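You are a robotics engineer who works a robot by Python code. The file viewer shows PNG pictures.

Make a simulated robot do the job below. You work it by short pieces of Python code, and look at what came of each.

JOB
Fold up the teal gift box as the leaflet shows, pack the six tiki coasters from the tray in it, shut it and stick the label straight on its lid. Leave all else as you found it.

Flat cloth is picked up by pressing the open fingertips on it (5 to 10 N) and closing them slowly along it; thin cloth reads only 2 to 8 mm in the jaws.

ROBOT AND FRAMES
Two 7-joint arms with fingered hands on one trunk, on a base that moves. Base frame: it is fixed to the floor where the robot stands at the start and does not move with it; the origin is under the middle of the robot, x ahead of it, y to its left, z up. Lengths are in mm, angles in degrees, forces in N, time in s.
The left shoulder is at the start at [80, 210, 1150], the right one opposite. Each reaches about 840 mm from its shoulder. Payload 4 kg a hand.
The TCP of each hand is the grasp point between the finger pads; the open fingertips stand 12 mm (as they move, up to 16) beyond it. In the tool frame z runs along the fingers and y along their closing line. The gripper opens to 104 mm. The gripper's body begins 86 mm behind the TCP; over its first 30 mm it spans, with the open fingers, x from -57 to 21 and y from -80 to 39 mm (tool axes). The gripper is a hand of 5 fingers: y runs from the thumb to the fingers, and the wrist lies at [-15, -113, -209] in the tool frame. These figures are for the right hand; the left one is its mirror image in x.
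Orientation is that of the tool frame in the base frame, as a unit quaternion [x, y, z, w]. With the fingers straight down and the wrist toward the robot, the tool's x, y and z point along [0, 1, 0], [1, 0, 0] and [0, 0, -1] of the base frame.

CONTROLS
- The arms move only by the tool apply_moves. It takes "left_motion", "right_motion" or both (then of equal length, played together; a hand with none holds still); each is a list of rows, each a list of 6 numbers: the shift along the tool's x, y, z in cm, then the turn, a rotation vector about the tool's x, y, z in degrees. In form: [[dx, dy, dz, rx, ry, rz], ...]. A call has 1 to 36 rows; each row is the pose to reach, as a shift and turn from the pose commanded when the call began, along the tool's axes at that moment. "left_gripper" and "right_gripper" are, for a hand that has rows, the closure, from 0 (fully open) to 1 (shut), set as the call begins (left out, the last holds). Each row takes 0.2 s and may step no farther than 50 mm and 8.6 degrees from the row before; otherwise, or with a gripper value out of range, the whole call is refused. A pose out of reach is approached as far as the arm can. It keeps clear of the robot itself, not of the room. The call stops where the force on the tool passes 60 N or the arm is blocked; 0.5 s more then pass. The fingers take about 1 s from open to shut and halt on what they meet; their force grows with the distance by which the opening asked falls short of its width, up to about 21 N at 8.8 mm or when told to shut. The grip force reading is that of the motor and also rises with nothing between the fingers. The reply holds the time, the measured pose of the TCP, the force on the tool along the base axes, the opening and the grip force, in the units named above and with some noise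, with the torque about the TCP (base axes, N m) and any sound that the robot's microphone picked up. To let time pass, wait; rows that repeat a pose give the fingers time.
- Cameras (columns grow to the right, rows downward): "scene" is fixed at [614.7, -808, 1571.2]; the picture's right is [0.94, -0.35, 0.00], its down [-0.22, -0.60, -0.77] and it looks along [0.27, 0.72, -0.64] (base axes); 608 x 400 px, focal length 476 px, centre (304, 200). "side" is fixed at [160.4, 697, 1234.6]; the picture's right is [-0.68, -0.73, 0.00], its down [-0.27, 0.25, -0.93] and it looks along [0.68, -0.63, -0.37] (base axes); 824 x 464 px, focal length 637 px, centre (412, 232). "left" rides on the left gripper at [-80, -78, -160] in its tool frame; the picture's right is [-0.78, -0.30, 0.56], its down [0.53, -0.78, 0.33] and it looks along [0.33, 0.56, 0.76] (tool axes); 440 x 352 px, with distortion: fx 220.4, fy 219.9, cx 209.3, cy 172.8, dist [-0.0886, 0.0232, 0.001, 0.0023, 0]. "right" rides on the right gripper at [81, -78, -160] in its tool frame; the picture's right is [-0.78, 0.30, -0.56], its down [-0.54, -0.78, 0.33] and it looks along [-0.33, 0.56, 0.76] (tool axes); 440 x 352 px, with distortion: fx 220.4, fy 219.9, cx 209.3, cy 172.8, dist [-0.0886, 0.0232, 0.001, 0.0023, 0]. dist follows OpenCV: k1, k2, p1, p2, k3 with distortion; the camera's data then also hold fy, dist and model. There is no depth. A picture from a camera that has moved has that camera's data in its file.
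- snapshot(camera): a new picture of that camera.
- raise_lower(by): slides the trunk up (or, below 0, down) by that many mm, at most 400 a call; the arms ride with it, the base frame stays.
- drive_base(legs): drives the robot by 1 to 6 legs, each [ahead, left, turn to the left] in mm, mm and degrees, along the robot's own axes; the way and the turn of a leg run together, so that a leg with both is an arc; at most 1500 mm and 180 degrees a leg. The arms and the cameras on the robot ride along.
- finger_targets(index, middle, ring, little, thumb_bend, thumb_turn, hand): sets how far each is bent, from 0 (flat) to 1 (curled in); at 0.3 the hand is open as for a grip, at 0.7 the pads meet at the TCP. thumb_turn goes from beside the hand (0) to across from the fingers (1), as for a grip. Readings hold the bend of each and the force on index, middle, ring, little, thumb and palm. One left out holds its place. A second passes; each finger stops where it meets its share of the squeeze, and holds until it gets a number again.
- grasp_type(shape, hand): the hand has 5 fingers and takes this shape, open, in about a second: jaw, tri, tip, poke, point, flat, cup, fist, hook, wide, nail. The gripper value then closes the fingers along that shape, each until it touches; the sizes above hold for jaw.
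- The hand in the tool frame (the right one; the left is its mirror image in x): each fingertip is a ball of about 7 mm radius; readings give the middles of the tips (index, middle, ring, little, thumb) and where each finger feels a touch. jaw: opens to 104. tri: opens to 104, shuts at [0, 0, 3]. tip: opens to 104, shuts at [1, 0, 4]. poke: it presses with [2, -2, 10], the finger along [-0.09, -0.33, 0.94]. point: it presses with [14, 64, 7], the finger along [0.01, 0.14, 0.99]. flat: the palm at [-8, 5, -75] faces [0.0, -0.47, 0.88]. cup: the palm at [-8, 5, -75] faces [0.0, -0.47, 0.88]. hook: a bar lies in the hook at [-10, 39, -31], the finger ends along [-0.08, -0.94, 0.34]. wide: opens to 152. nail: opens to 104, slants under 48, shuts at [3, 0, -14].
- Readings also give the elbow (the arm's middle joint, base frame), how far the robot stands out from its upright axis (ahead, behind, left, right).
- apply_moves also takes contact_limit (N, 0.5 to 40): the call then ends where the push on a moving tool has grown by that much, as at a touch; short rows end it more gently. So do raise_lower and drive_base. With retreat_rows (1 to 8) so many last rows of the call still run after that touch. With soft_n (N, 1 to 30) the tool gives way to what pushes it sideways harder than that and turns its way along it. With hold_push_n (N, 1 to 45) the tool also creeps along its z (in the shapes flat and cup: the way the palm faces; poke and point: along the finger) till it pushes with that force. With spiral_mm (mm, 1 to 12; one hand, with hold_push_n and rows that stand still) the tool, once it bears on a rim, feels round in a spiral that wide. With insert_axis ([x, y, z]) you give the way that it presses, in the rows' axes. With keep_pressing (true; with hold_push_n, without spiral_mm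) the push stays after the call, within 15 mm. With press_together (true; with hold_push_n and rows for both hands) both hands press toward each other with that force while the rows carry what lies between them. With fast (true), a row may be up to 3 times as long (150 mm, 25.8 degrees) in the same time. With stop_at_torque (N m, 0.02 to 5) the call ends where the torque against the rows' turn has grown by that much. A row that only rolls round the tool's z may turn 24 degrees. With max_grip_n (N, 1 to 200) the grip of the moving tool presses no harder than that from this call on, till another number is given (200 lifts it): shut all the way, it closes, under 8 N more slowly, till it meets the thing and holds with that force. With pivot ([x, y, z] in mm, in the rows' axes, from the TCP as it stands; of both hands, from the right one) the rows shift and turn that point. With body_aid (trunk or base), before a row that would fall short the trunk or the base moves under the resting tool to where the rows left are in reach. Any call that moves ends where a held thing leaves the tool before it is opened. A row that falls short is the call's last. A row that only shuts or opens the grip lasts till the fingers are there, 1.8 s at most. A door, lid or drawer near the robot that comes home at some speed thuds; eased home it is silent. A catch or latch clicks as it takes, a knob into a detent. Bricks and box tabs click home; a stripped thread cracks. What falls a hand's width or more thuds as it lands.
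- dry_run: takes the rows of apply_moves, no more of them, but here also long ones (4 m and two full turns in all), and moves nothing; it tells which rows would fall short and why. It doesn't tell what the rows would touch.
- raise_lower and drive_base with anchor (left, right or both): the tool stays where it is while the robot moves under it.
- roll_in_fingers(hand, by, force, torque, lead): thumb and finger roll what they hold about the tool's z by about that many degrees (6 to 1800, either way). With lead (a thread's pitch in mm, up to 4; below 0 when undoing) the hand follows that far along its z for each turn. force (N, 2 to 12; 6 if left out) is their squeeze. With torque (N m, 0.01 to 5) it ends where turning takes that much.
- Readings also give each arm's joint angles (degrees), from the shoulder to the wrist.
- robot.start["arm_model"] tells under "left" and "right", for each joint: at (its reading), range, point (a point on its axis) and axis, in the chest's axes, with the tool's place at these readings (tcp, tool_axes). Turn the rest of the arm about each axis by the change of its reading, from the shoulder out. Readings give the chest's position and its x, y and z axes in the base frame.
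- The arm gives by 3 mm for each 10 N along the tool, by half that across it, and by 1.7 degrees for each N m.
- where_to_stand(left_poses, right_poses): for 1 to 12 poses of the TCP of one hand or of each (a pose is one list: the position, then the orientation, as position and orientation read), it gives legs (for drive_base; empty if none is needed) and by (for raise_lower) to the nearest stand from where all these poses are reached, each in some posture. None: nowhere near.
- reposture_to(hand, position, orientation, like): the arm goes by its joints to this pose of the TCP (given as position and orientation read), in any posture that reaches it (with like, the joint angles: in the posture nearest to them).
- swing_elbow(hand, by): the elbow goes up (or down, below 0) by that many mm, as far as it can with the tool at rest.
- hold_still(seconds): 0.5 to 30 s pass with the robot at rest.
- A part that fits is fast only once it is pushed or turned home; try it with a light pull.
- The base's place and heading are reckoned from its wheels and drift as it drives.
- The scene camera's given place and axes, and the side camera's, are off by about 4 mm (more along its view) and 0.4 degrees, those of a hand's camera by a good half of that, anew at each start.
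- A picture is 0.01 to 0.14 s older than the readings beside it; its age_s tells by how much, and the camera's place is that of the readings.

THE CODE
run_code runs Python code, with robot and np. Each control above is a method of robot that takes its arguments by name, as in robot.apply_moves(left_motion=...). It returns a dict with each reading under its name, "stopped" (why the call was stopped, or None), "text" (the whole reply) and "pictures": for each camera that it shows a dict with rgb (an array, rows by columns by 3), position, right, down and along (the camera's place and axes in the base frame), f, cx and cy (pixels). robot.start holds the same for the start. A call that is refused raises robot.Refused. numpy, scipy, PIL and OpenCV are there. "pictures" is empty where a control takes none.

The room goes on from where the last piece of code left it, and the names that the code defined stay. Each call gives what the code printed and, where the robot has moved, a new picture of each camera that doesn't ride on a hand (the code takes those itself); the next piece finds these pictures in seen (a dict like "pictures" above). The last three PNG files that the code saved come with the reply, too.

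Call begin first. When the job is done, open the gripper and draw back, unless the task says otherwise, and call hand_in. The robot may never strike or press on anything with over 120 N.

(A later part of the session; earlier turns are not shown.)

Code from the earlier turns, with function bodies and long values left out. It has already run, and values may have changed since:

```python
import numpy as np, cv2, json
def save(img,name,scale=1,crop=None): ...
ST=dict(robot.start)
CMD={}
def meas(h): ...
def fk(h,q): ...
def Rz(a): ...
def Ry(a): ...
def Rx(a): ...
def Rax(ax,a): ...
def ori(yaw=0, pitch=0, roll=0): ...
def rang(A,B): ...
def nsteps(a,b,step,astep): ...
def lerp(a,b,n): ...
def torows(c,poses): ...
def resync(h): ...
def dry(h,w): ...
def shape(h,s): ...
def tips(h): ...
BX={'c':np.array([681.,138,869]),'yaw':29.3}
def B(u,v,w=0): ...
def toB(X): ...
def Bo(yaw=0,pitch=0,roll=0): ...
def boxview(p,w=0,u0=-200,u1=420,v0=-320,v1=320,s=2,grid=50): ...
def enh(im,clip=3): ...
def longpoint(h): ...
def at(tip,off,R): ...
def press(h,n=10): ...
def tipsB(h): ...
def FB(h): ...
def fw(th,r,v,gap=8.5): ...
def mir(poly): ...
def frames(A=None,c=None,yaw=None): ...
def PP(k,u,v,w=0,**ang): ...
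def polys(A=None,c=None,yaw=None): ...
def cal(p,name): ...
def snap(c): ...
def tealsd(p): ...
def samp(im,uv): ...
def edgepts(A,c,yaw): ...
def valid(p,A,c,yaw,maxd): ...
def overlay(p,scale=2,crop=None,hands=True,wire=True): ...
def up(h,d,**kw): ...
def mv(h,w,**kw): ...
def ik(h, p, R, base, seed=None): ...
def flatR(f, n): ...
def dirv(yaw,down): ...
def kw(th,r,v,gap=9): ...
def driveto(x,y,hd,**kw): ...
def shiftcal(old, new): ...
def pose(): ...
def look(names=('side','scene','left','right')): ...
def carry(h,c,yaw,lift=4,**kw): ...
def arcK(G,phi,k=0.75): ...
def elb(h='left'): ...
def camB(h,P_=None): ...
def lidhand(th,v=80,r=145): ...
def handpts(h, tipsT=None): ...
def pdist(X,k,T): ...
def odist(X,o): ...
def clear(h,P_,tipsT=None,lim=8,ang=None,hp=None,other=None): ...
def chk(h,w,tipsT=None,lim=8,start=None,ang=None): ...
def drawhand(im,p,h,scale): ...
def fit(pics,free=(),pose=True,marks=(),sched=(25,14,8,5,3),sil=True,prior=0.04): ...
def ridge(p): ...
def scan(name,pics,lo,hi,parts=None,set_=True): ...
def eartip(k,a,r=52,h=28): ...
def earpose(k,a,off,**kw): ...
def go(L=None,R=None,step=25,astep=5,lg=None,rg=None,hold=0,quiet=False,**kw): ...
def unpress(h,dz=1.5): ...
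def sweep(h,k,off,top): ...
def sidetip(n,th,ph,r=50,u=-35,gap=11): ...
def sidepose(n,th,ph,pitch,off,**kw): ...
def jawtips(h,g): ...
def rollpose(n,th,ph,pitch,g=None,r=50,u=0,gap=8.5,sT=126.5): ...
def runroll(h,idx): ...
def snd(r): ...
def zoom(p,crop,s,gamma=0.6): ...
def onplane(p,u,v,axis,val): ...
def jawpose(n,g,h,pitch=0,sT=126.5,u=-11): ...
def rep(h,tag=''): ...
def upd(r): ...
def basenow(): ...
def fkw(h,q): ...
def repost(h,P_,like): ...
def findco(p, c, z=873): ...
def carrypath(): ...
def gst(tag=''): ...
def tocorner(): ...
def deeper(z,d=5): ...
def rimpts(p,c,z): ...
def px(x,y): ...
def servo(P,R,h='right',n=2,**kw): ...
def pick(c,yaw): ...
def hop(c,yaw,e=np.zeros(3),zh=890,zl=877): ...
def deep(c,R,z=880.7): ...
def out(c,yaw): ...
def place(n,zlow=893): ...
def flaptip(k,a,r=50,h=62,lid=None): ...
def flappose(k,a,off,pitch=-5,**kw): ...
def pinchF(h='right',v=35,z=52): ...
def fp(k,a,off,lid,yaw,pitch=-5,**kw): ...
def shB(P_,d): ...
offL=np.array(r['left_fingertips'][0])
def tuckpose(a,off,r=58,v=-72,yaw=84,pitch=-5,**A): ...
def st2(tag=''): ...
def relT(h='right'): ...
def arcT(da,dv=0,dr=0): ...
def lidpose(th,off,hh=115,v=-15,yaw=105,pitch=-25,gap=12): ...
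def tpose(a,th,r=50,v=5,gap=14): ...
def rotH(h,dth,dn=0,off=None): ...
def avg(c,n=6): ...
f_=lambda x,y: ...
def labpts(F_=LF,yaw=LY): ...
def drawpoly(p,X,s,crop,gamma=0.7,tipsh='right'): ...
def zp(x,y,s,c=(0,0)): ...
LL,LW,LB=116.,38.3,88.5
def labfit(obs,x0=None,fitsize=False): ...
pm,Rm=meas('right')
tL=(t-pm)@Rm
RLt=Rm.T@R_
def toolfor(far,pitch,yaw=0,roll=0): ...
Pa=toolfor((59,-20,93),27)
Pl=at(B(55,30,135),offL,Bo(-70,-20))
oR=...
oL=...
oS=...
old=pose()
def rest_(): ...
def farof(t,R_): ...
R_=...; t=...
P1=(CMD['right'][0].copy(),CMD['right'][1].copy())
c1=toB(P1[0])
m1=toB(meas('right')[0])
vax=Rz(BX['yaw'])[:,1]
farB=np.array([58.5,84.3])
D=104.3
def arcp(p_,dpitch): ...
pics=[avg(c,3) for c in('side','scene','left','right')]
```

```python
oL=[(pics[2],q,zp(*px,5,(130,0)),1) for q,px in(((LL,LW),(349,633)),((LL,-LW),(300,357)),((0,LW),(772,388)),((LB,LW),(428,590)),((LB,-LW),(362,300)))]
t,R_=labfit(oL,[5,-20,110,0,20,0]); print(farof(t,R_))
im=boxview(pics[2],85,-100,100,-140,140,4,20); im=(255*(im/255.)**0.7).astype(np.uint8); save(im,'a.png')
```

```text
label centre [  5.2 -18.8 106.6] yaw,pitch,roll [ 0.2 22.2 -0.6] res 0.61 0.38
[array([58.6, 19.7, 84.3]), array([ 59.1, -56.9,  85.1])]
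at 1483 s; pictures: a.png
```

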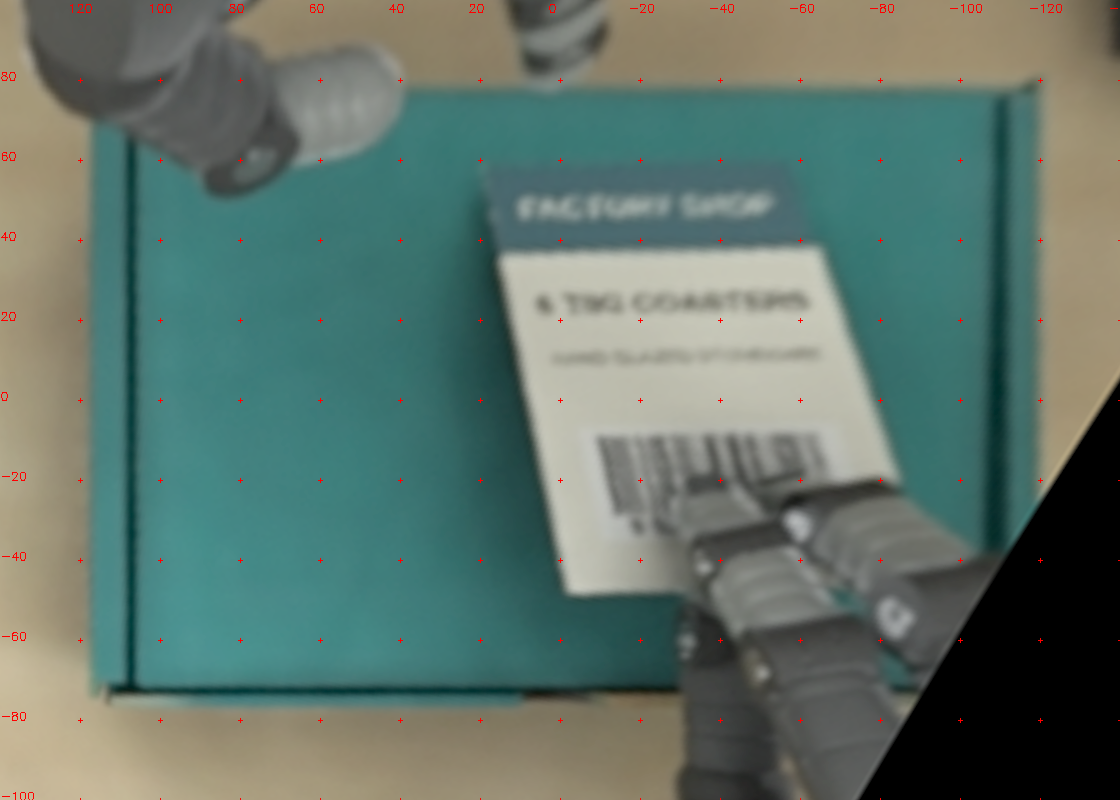

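```python
m1[1]-=0; 
def arcq(p_,dp,dv): 
    P_=arcp(p_,dp); return (P_[0]+vax*dv,Rz(-0.3)@P_[1])
mv('right',[arcq(17,3,-1),arcq(14,4,-1.5),arcq(12,5,-1.5)],step=1.2,hold=3); gst('12'); print(toB(meas('right')[0]),ST['right_mean force'],ST['right_ft_torque'])
p=avg('left',3); im=boxview(p,85,-100,100,-140,140,4,20); save((255*(im/255.)**0.7).astype(np.uint8),'a.png')
save(zoom(snap('side'),(340,130,560,260),4.5,.7),'c.png')
Rpin=Bo(-62,-25); Pp=at(B(46,-14,112),offL,Rpin); chk('left',[Pp,shB(Pp,(0,0,-16))],lim=10)
```

```text
12 z 967.6 w 0.1 ff [3.1, 4.5, 0.0, 7.3] touch [[8.4, -0.8, 5.2], [-7.9, -2.1, 5.4], None, [0.3, -3.5, 1.3]] Fz 0.43
[-44.8 -21.4 105.6] [-0.01, 0.04, 0.43] [0.02, -0.01, 0.0]
  seg 1 {'lid': (3, 'index3')}
at 1486 s; pictures: scene, side, a.png, c.png
```

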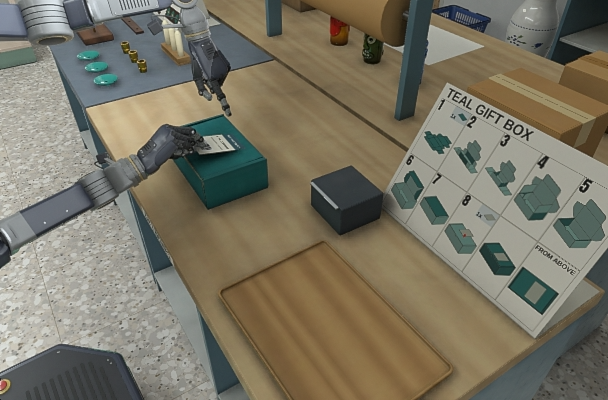

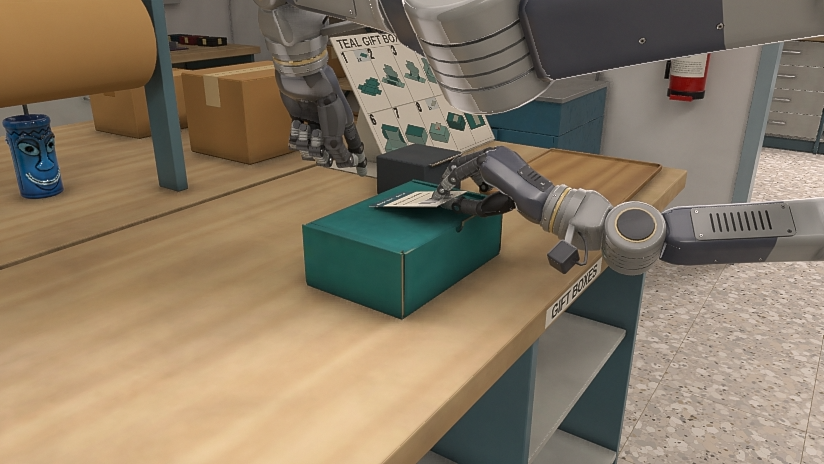

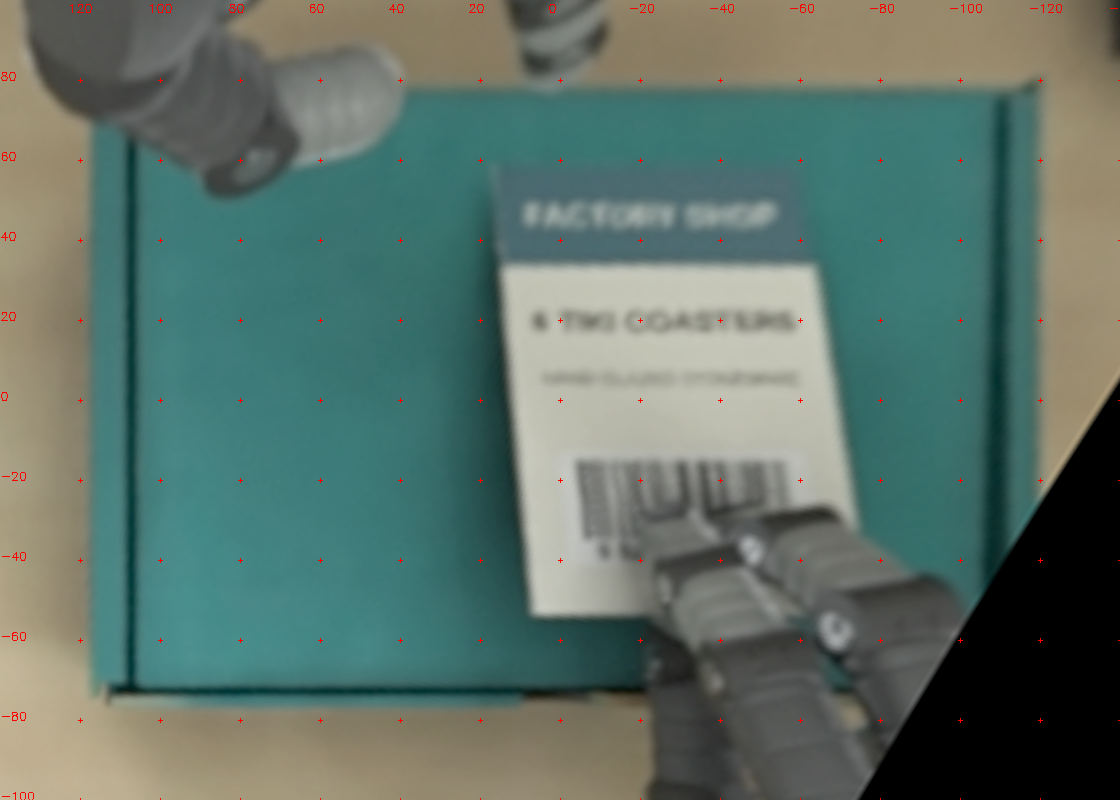

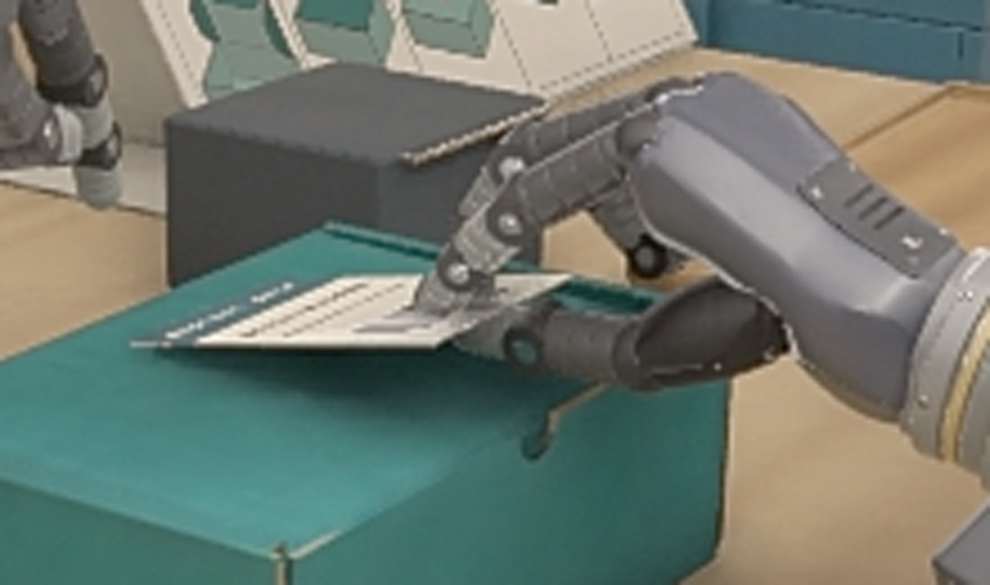

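```python
Pp=at(B(42,-16,114),offL,Rpin); mv('left',Pp,step=8,hold=3); print(tipsB('left')[0],FB('left'),ST['left_joint angles'])
for i in range(12):
    up('left',-2,hold=2); print(tipsB('left')[0],FB('left'),ST['left_finger forces'][0],FB('right'))
    if FB('left')[2]>1.6: break
p=avg('left',3); im=boxview(p,85,-100,100,-140,140,4,20); save((255*(im/255.)**0.7).astype(np.uint8),'a.png')
save(zoom(snap('side'),(340,130,560,260),4.5,.7),'c.png')
```

```text
[ 40.2 -20.5 113.7] [ 0.2 -0.2  0.1] [1.1, 77.6, -62.2, 35.0, 67.1, -85.1, -36.9]
[ 40.4 -18.8 111.5] [-0.   0.2  0.2] 0.0 [-0.3  0.3 -0.2]
[ 39.9 -18.1 109.9] [ 0.2 -0.1  0.4] 0.0 [-0.6 -0.1  0.2]
[ 41.6 -18.8 107. ] [-0.4 -0.4  0. ] 0.0 [0.1 0.1 0.1]
[ 42.  -18.3 106.4] [ 0.  -0.4 -0.3] 0.0 [ 0.  -0.1  0.4]
[ 41.8 -19.1 106.1] [ 0.2 -0.1 -0.1] 0.1 [0.  0.2 0.1]
[ 40.9 -18.1 102.3] [-0.1  0.2 -0.1] 0.1 [-0.1  0.2  0.3]
[ 42.5 -19.1 102. ] [-0.2  0.1  0.1] 0.0 [-0.3 -0.1  0.1]
[ 41.9 -16.9  97.8] [-0.3  0.1  0.2] 0.0 [-0.3 -0.1  0.2]
[ 41.6 -17.7  97.2] [-0.3 -0.4  0.7] 0.0 [-0.  -0.7  0.6]
[ 40.5 -18.7  95.6] [0.1 0.1 0.2] 0.0 [-0.   0.1  0.3]
[ 42.7 -18.9  94. ] [-0.2  0.3  1.1] 0.3 [ 0.2 -0.2  0.1]
[ 42.  -19.1  91. ] [ 0.5 -0.7  2.7] 2.6 [-0.2  0.3 -0.3]
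at 1497 s; pictures: scene, side, a.png, c.png
```

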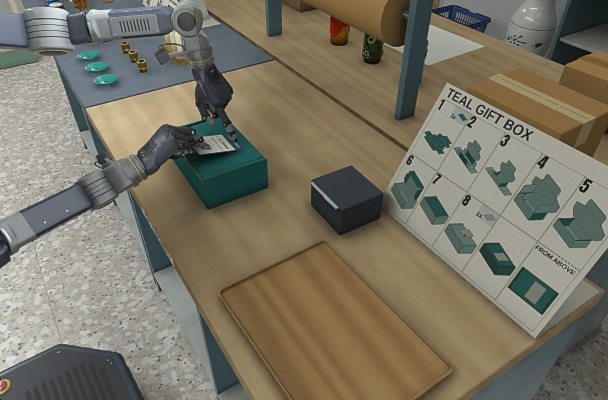

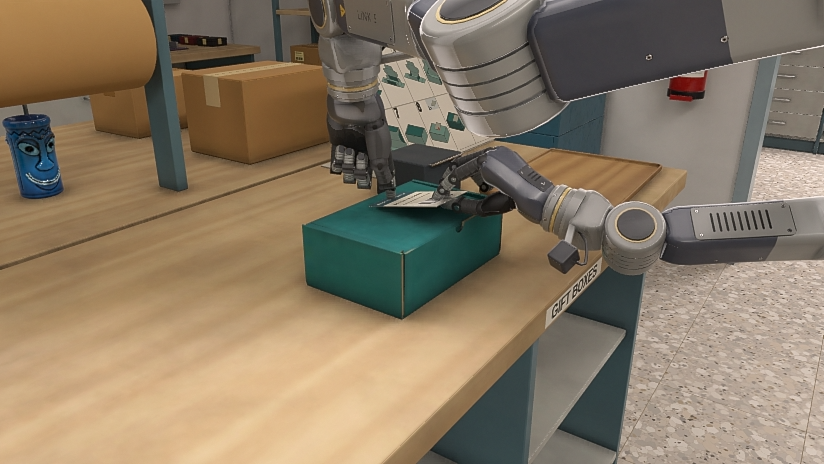

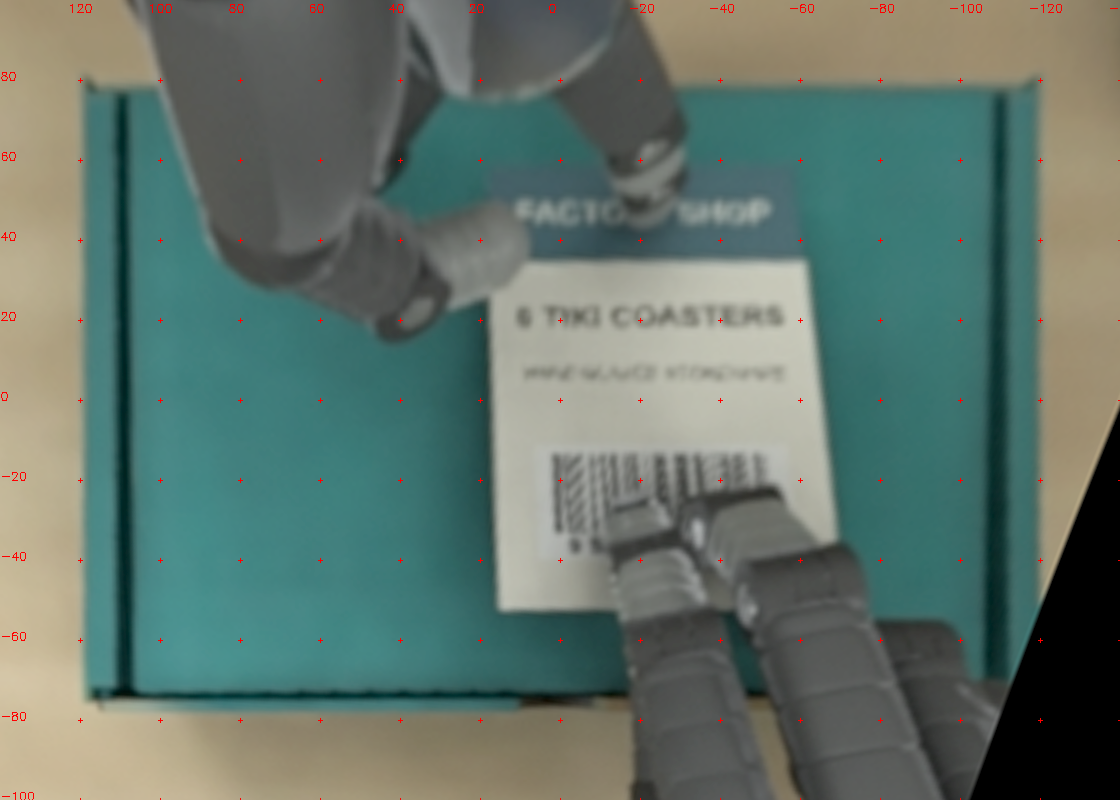

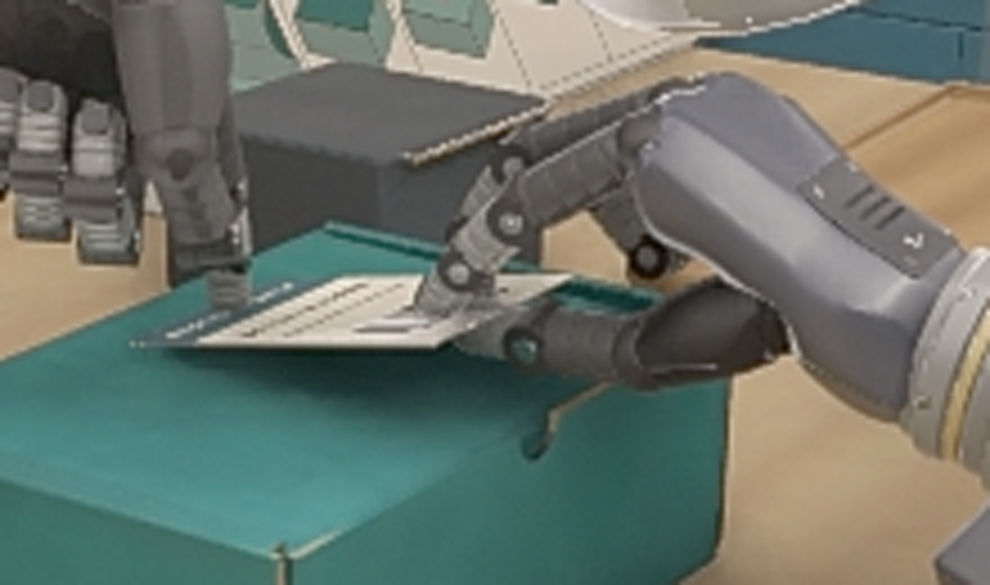

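```python
b=ST['right_bend']; print(b)
r=upd(robot.finger_targets(index=0.55,middle=0.55,thumb_bend=float(b[4]-0.02),hand='right')); r=upd(robot.hold_still(seconds=1.0))
print(ST['right_bend'],ST['right_fingertips'],ST['right_finger forces'],FB('right'),FB('left'))
p=avg('left',2); im=boxview(p,85,-100,100,-140,140,4,20); save((255*(im/255.)**0.7).astype(np.uint8),'a.png')
save(zoom(snap('side'),(340,130,560,260),4.5,.7),'c.png')
```

```text
[0.71, 0.71, 1.0, 1.0, 0.7, 1.0]
[0.57, 0.57, 1.0, 1.0, 0.67, 1.0] [[11.9, 23.0, 3.8], [-5.5, 22.2, 4.4], [-25.9, -5.2, -64.8], [-37.5, -6.0, -70.0], [-0.6, -7.4, 0.9]] [0.0, 0.0, 0.1, 0.0, 0.2, 0.0] [-0.  -0.2 -0.2] [ 0.4 -0.3  2.9]
at 1500 s; pictures: scene, side, a.png, c.png
```

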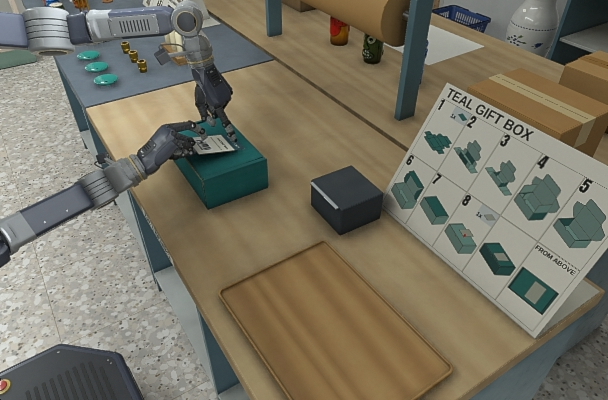

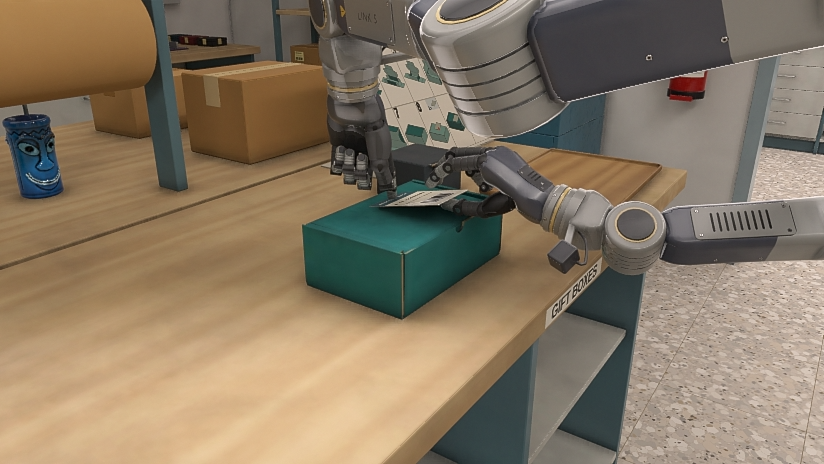

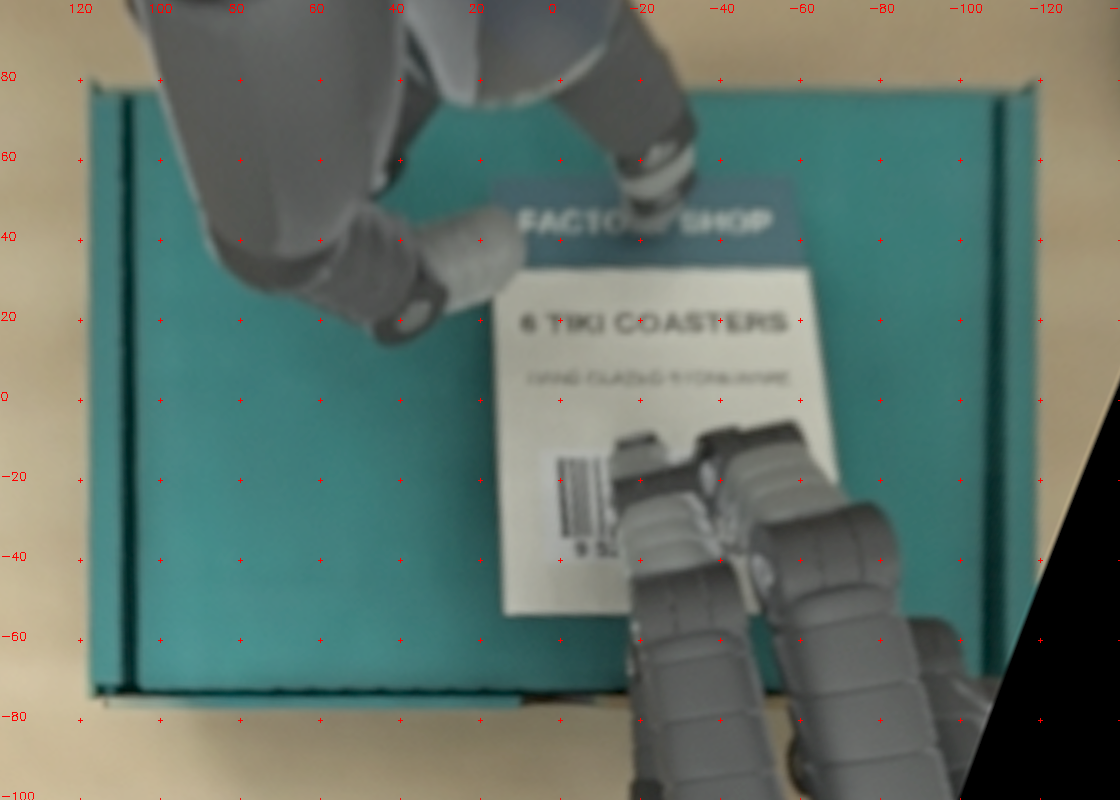

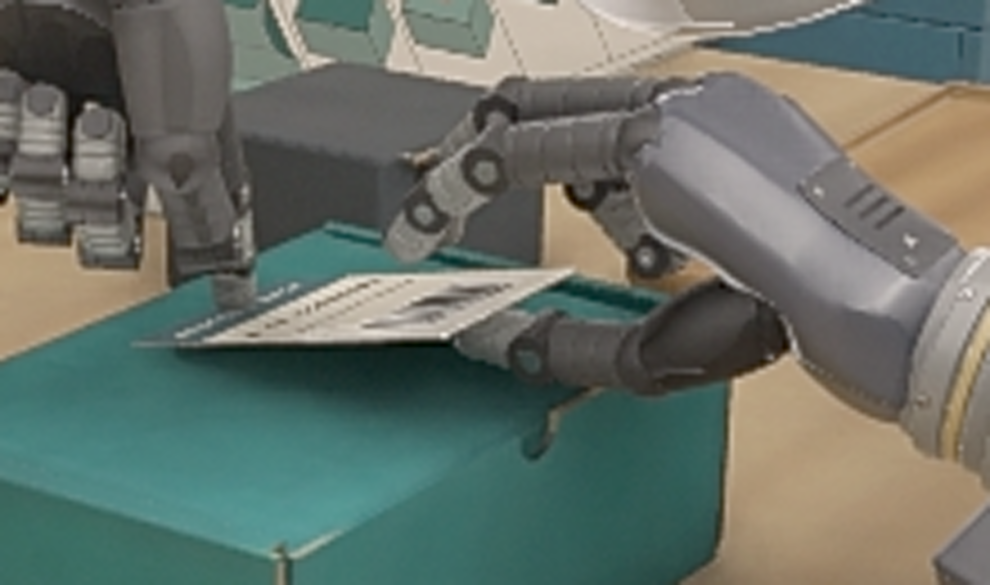

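```python
P2=(CMD['right'][0].copy(),CMD['right'][1].copy())
mv('right',[shB(P2,(-6,0,-1.5)),shB(P2,(-14,0,-2))],step=1.2,hold=2); print(FB('right'),FB('left'),ST['right_finger forces'])
p=avg('left',2); im=boxview(p,85,-100,100,-140,140,4,20); save((255*(im/255.)**0.7).astype(np.uint8),'a.png')
mv('right',[shB(P2,(-32,0,-1))],step=1.2,hold=3); print(FB('right'),FB('left'),ST['right_finger forces'])
p=avg('left',2); im=boxview(p,83,-100,100,-140,140,4,20); save((255*(im/255.)**0.7).astype(np.uint8),'b.png')
save(zoom(snap('side'),(340,130,560,260),4.5,.7),'c.png')
```

```text
[-0.2 -0.3 -0.4] [0.1 0.  0.4] [0.0, 0.0, 0.0, 0.1, 0.0, 0.0]
[-0.1  0.  -0.1] [ 0.2 -0.1  0.1] [0.1, 0.1, 0.0, 0.1, 0.0, 0.1]
at 1507 s; pictures: scene, side, a.png, b.png, c.png
```

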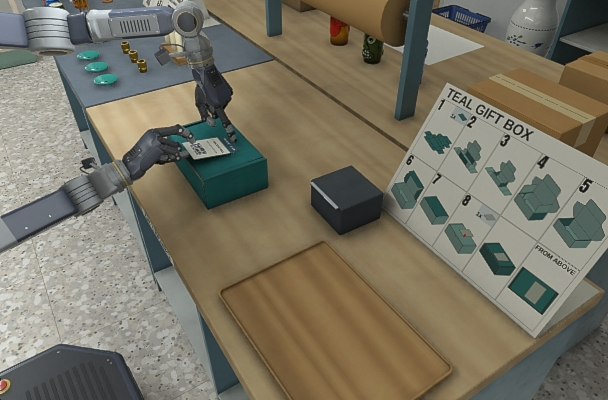

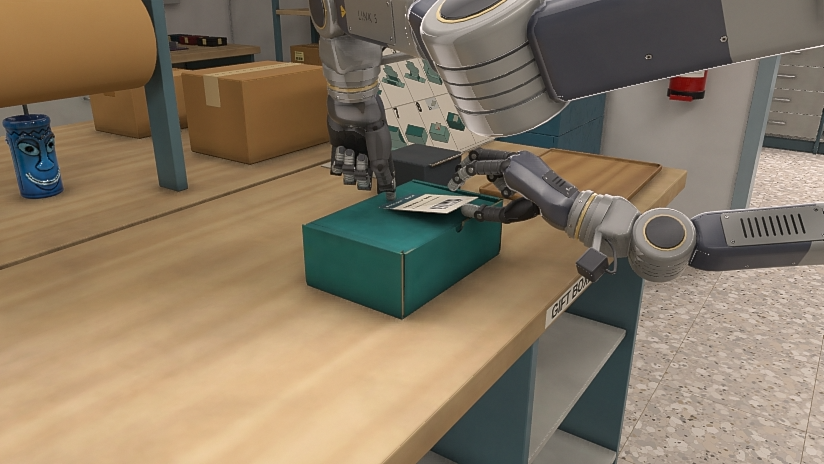

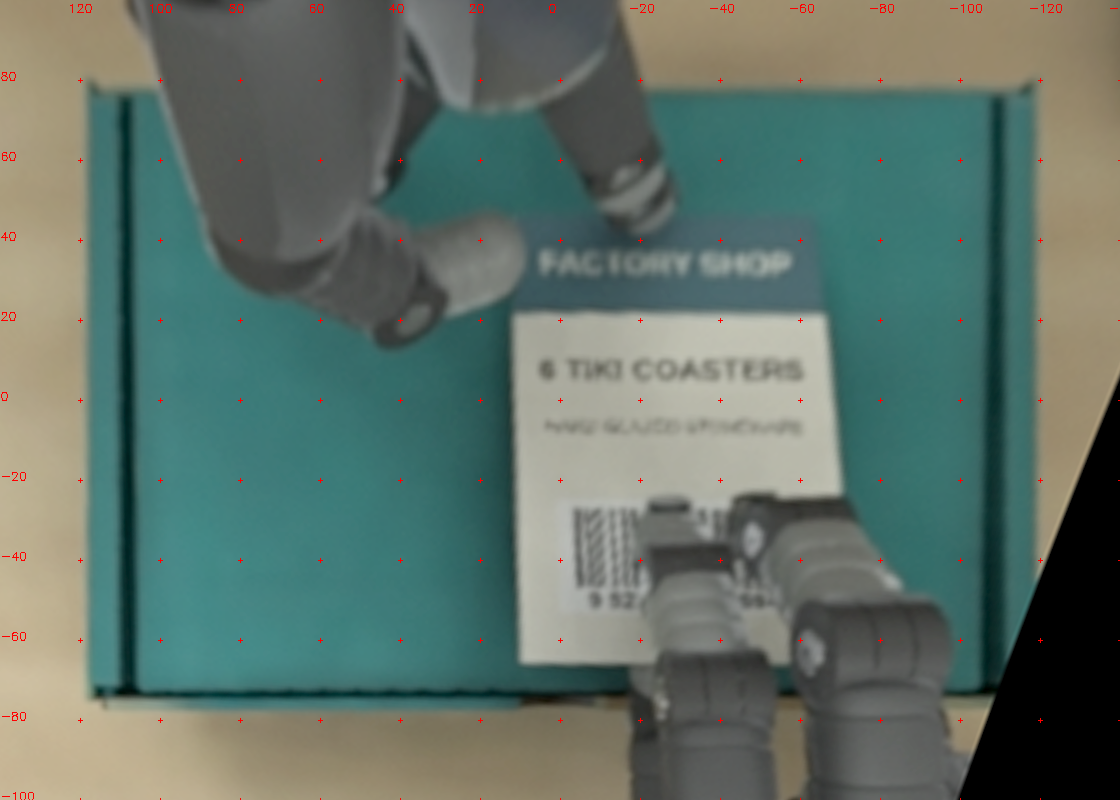

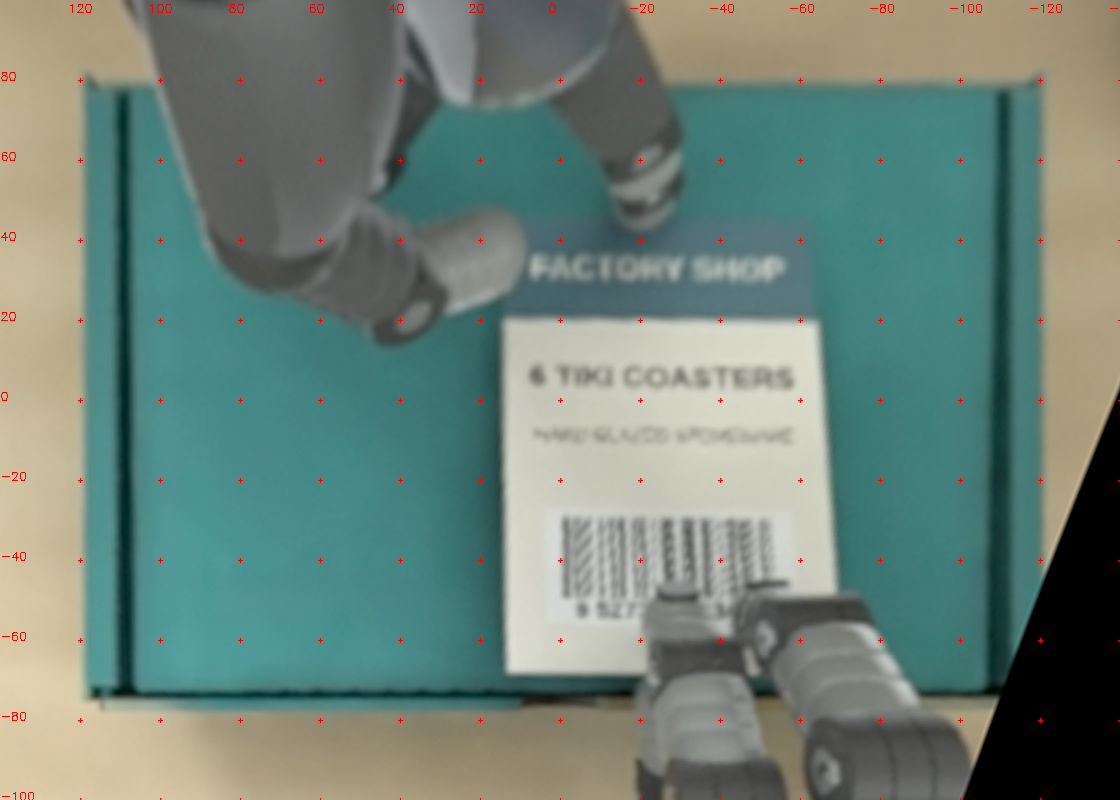

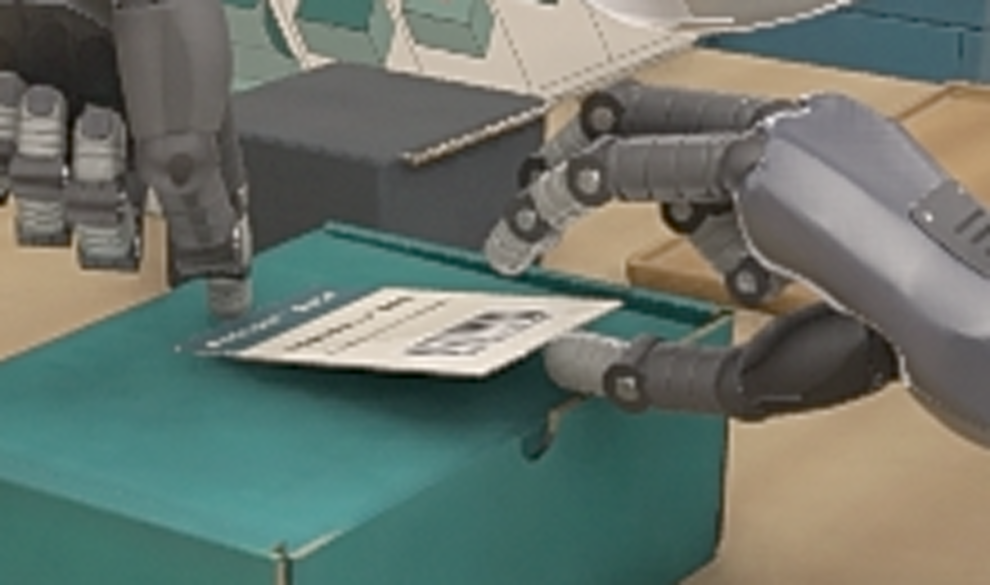

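```python
def lview(name,w=84):
    p=avg('left',2); im=boxview(p,w,-100,100,-140,140,4,20); save((255*(im/255.)**0.7).astype(np.uint8),name); return p
up('left',14,step=3,hold=2)
P3=(CMD['right'][0].copy(),CMD['right'][1].copy())
mv('right',shB(P3,(7,1.5,0)),step=1.2,hold=3); lview('a.png')
mv('right',shB(P3,(14,3,0)),step=1.2,hold=3); lview('b.png'); print(FB('right'),tipsB('right')[4])
save(zoom(snap('side'),(340,130,560,260),4.5,.7),'c.png')
```

```text
[ 0.2 -0.1 -0.1] [-64.7 -18.5  95.1]
at 1512 s; pictures: scene, side, a.png, b.png, c.png
```

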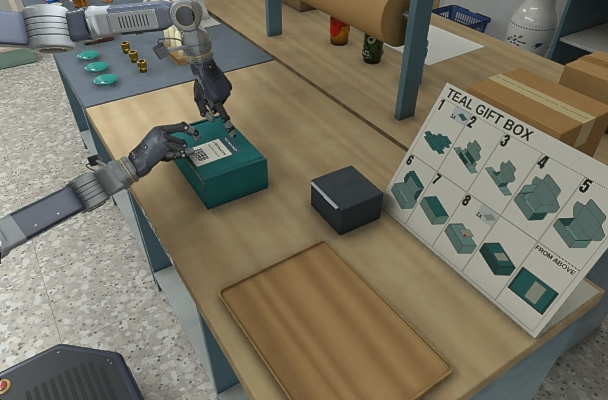

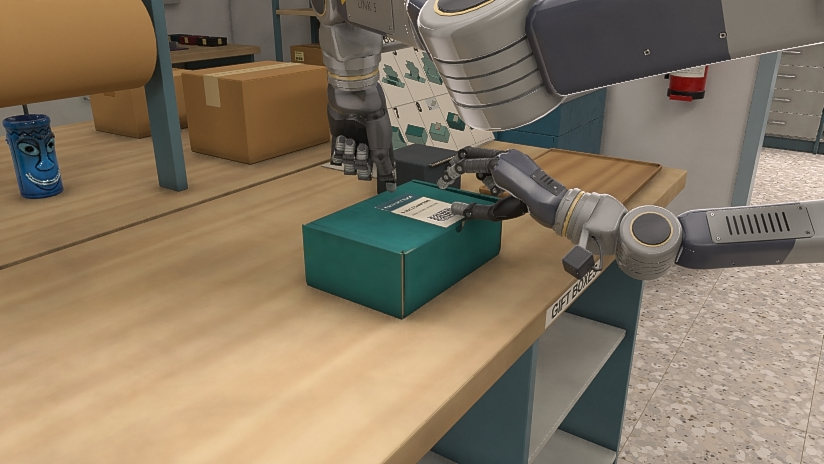

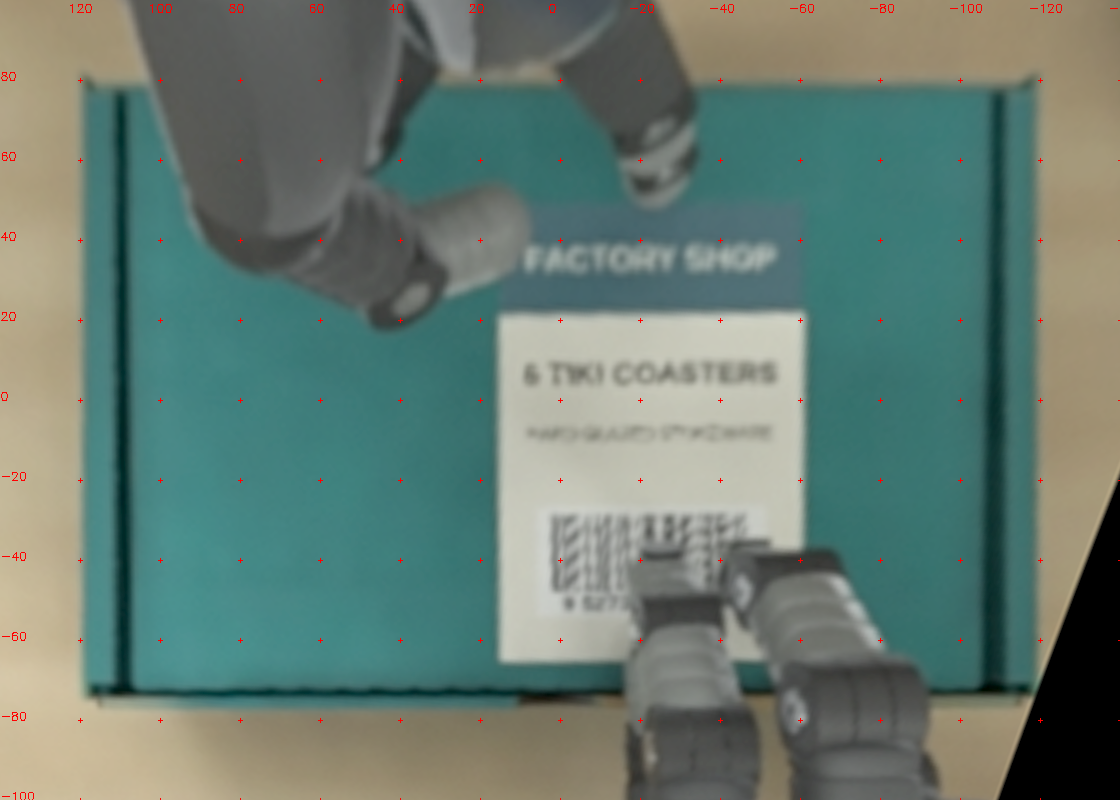

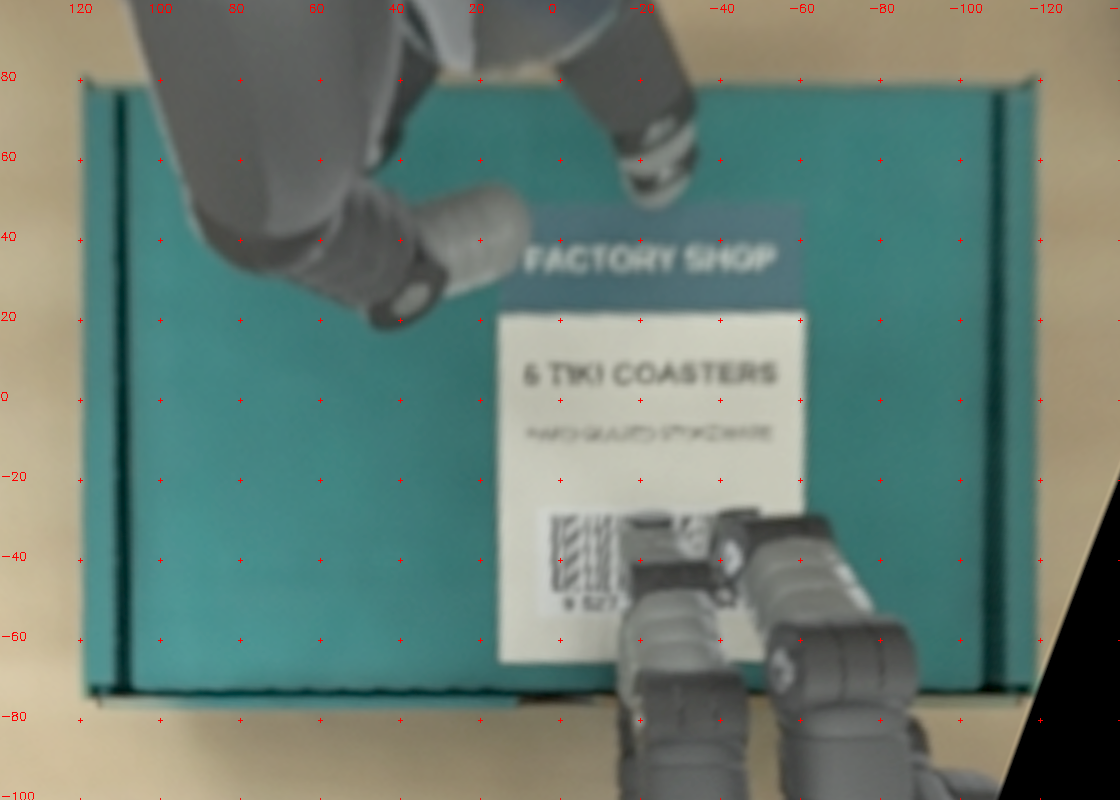

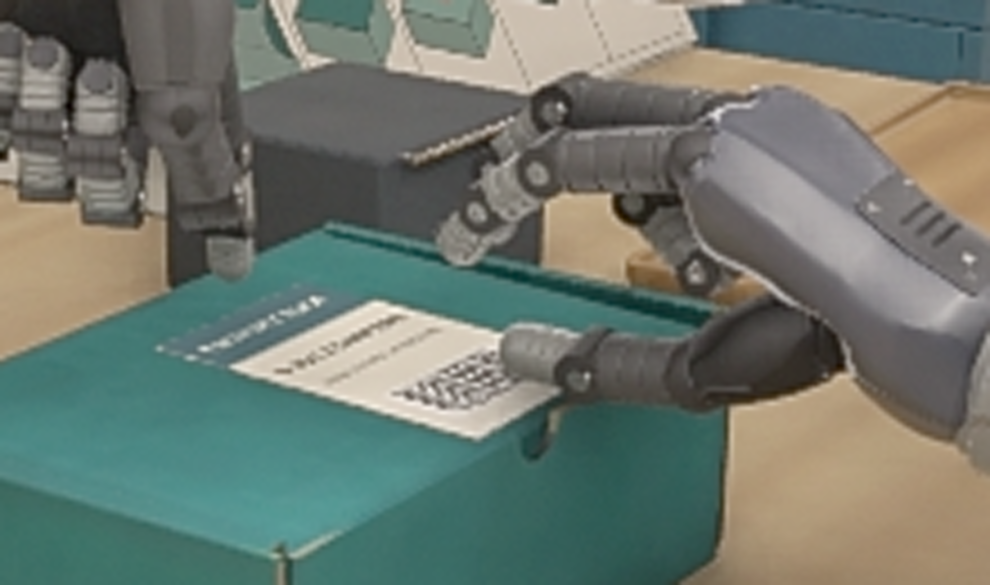

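```python
P4=(CMD['right'][0].copy(),CMD['right'][1].copy())
mv('right',[shB(P4,(-15,0,15)),shB(P4,(-50,-40,60))],step=8)
Pp=at(B(30,-19,102),offL,Rpin); mv('left',Pp,step=4,hold=3); print(tipsB('left')[0],FB('left'))
lview('a.png')
for i in range(14):
    up('left',-1.2,hold=4); f=FB('left'); print(tipsB('left')[0],f,ST['left_finger forces'][0],ST['left_touch'][0] if ST.get('left_touch') else None)
    if f[2]>0.65 or ST['left_finger forces'][0]>0.6: break
lview('b.png')
```

```text
[ 29.8 -22.2 100.5] [-0.1  0.1 -0.2]
[ 29.8 -22.3 100.6] [-0.5 -0.   0.3] 0.0 None
[ 30.6 -22.   99.9] [-0.  -0.3 -0.1] 0.0 None
[ 29.7 -22.7  98.6] [0.2 0.2 0. ] 0.0 None
[ 29.8 -22.4  97.7] [-0.1  0.1  0. ] 0.0 None
[ 31.  -22.1  96.2] [-0.1 -0.  -0.3] 0.0 None
[ 30.7 -23.2  94. ] [-0.3 -0.  -0.2] 0.0 None
[ 30.4 -22.1  93.4] [ 0.3 -0.3 -0.2] 0.1 None
[ 29.4 -21.8  93.7] [0.1 0.2 0.1] 0.0 None
[ 29.5 -21.5  90.4] [0.  0.1 0.1] 0.0 None
[ 30.  -22.9  90.7] [-0.2 -0.1 -0. ] 0.0 None
[ 30.1 -21.8  89.3] [0.2 0.  0.3] 0.4 [-11.9, 98.7, -19.8]
[ 29.  -21.9  88.9] [0.4 0.3 1.1] 1.1 [-11.6, 98.7, -19.7]
at 1530 s; pictures: scene, side, a.png, b.png
```

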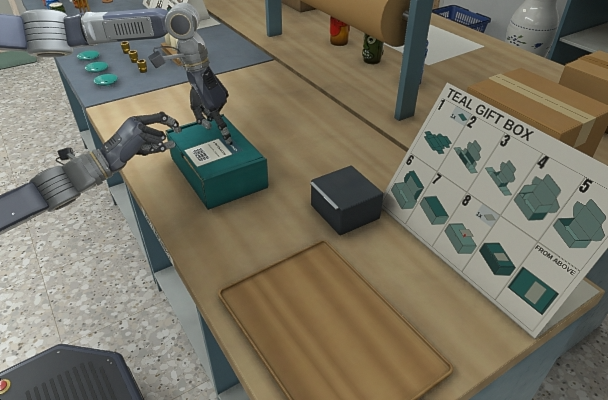

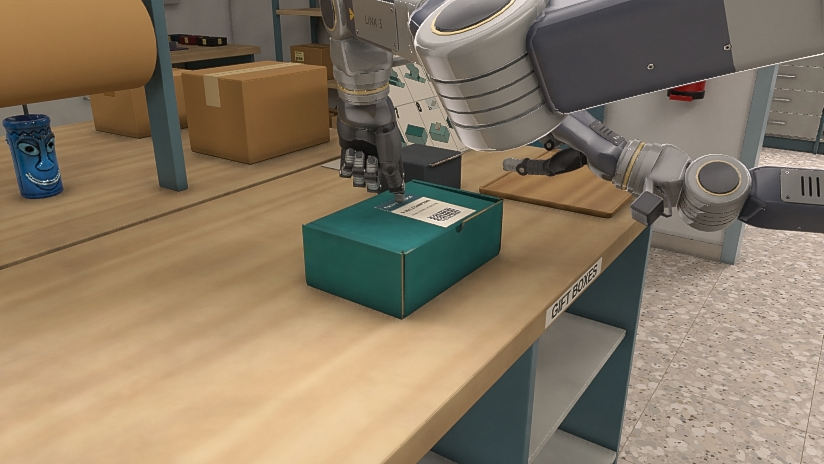

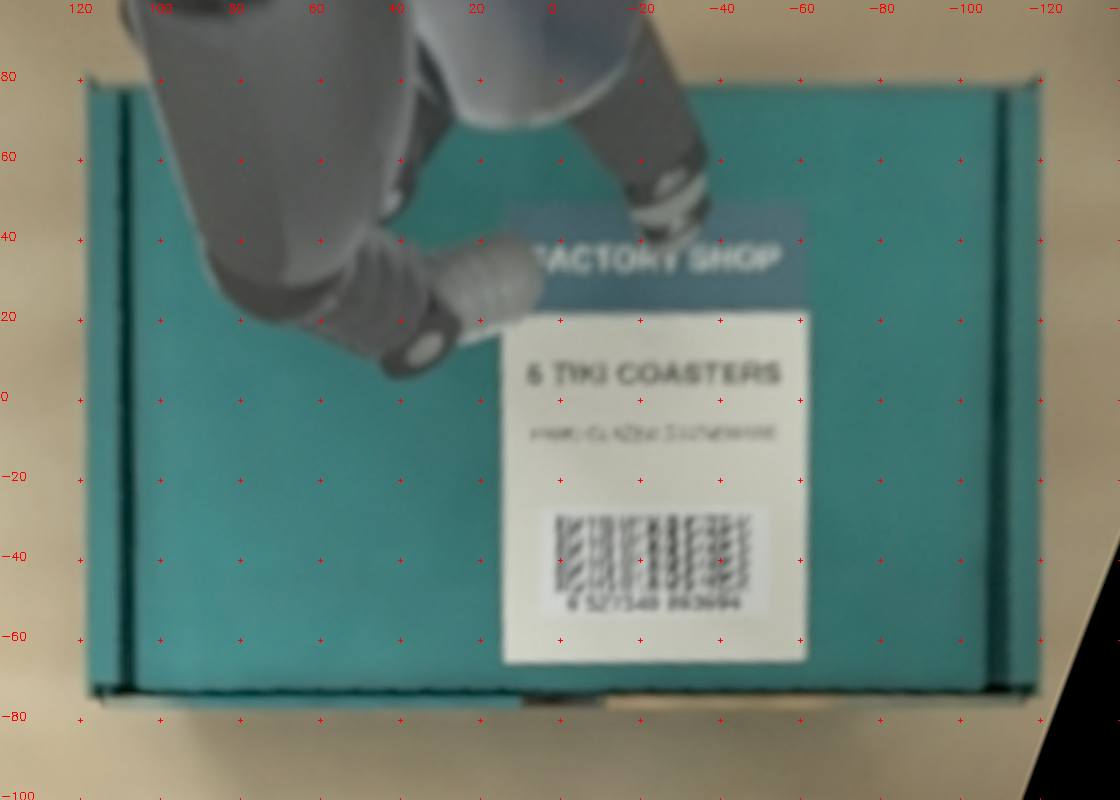

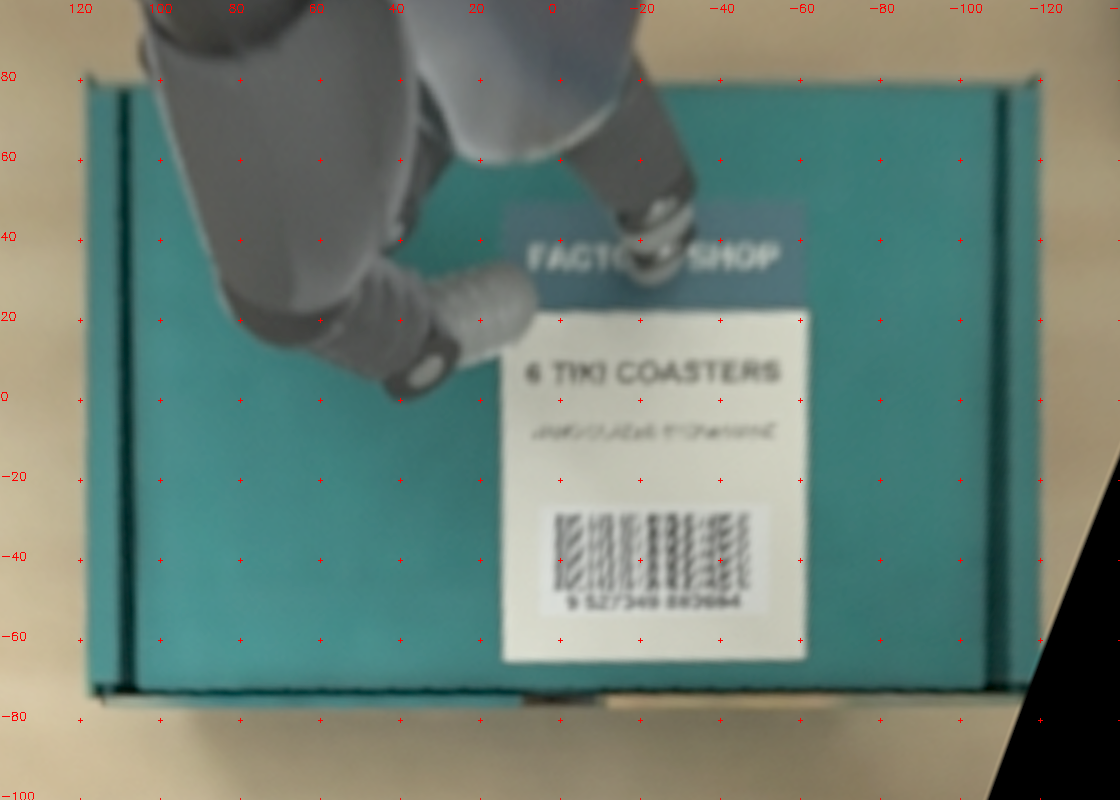

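```python
P5=(CMD['left'][0].copy(),CMD['left'][1].copy())
mv('left',shB(P5,(5,1,0.1)),step=1.0,hold=4); print(tipsB('left')[0],FB('left'),ST['left_finger forces'][0]); lview('a.png')
```

```text
[ 33.9 -19.4  88.6] [ 0.1 -0.3  0.9] 3.2
at 1533 s; pictures: scene, side, a.png
```

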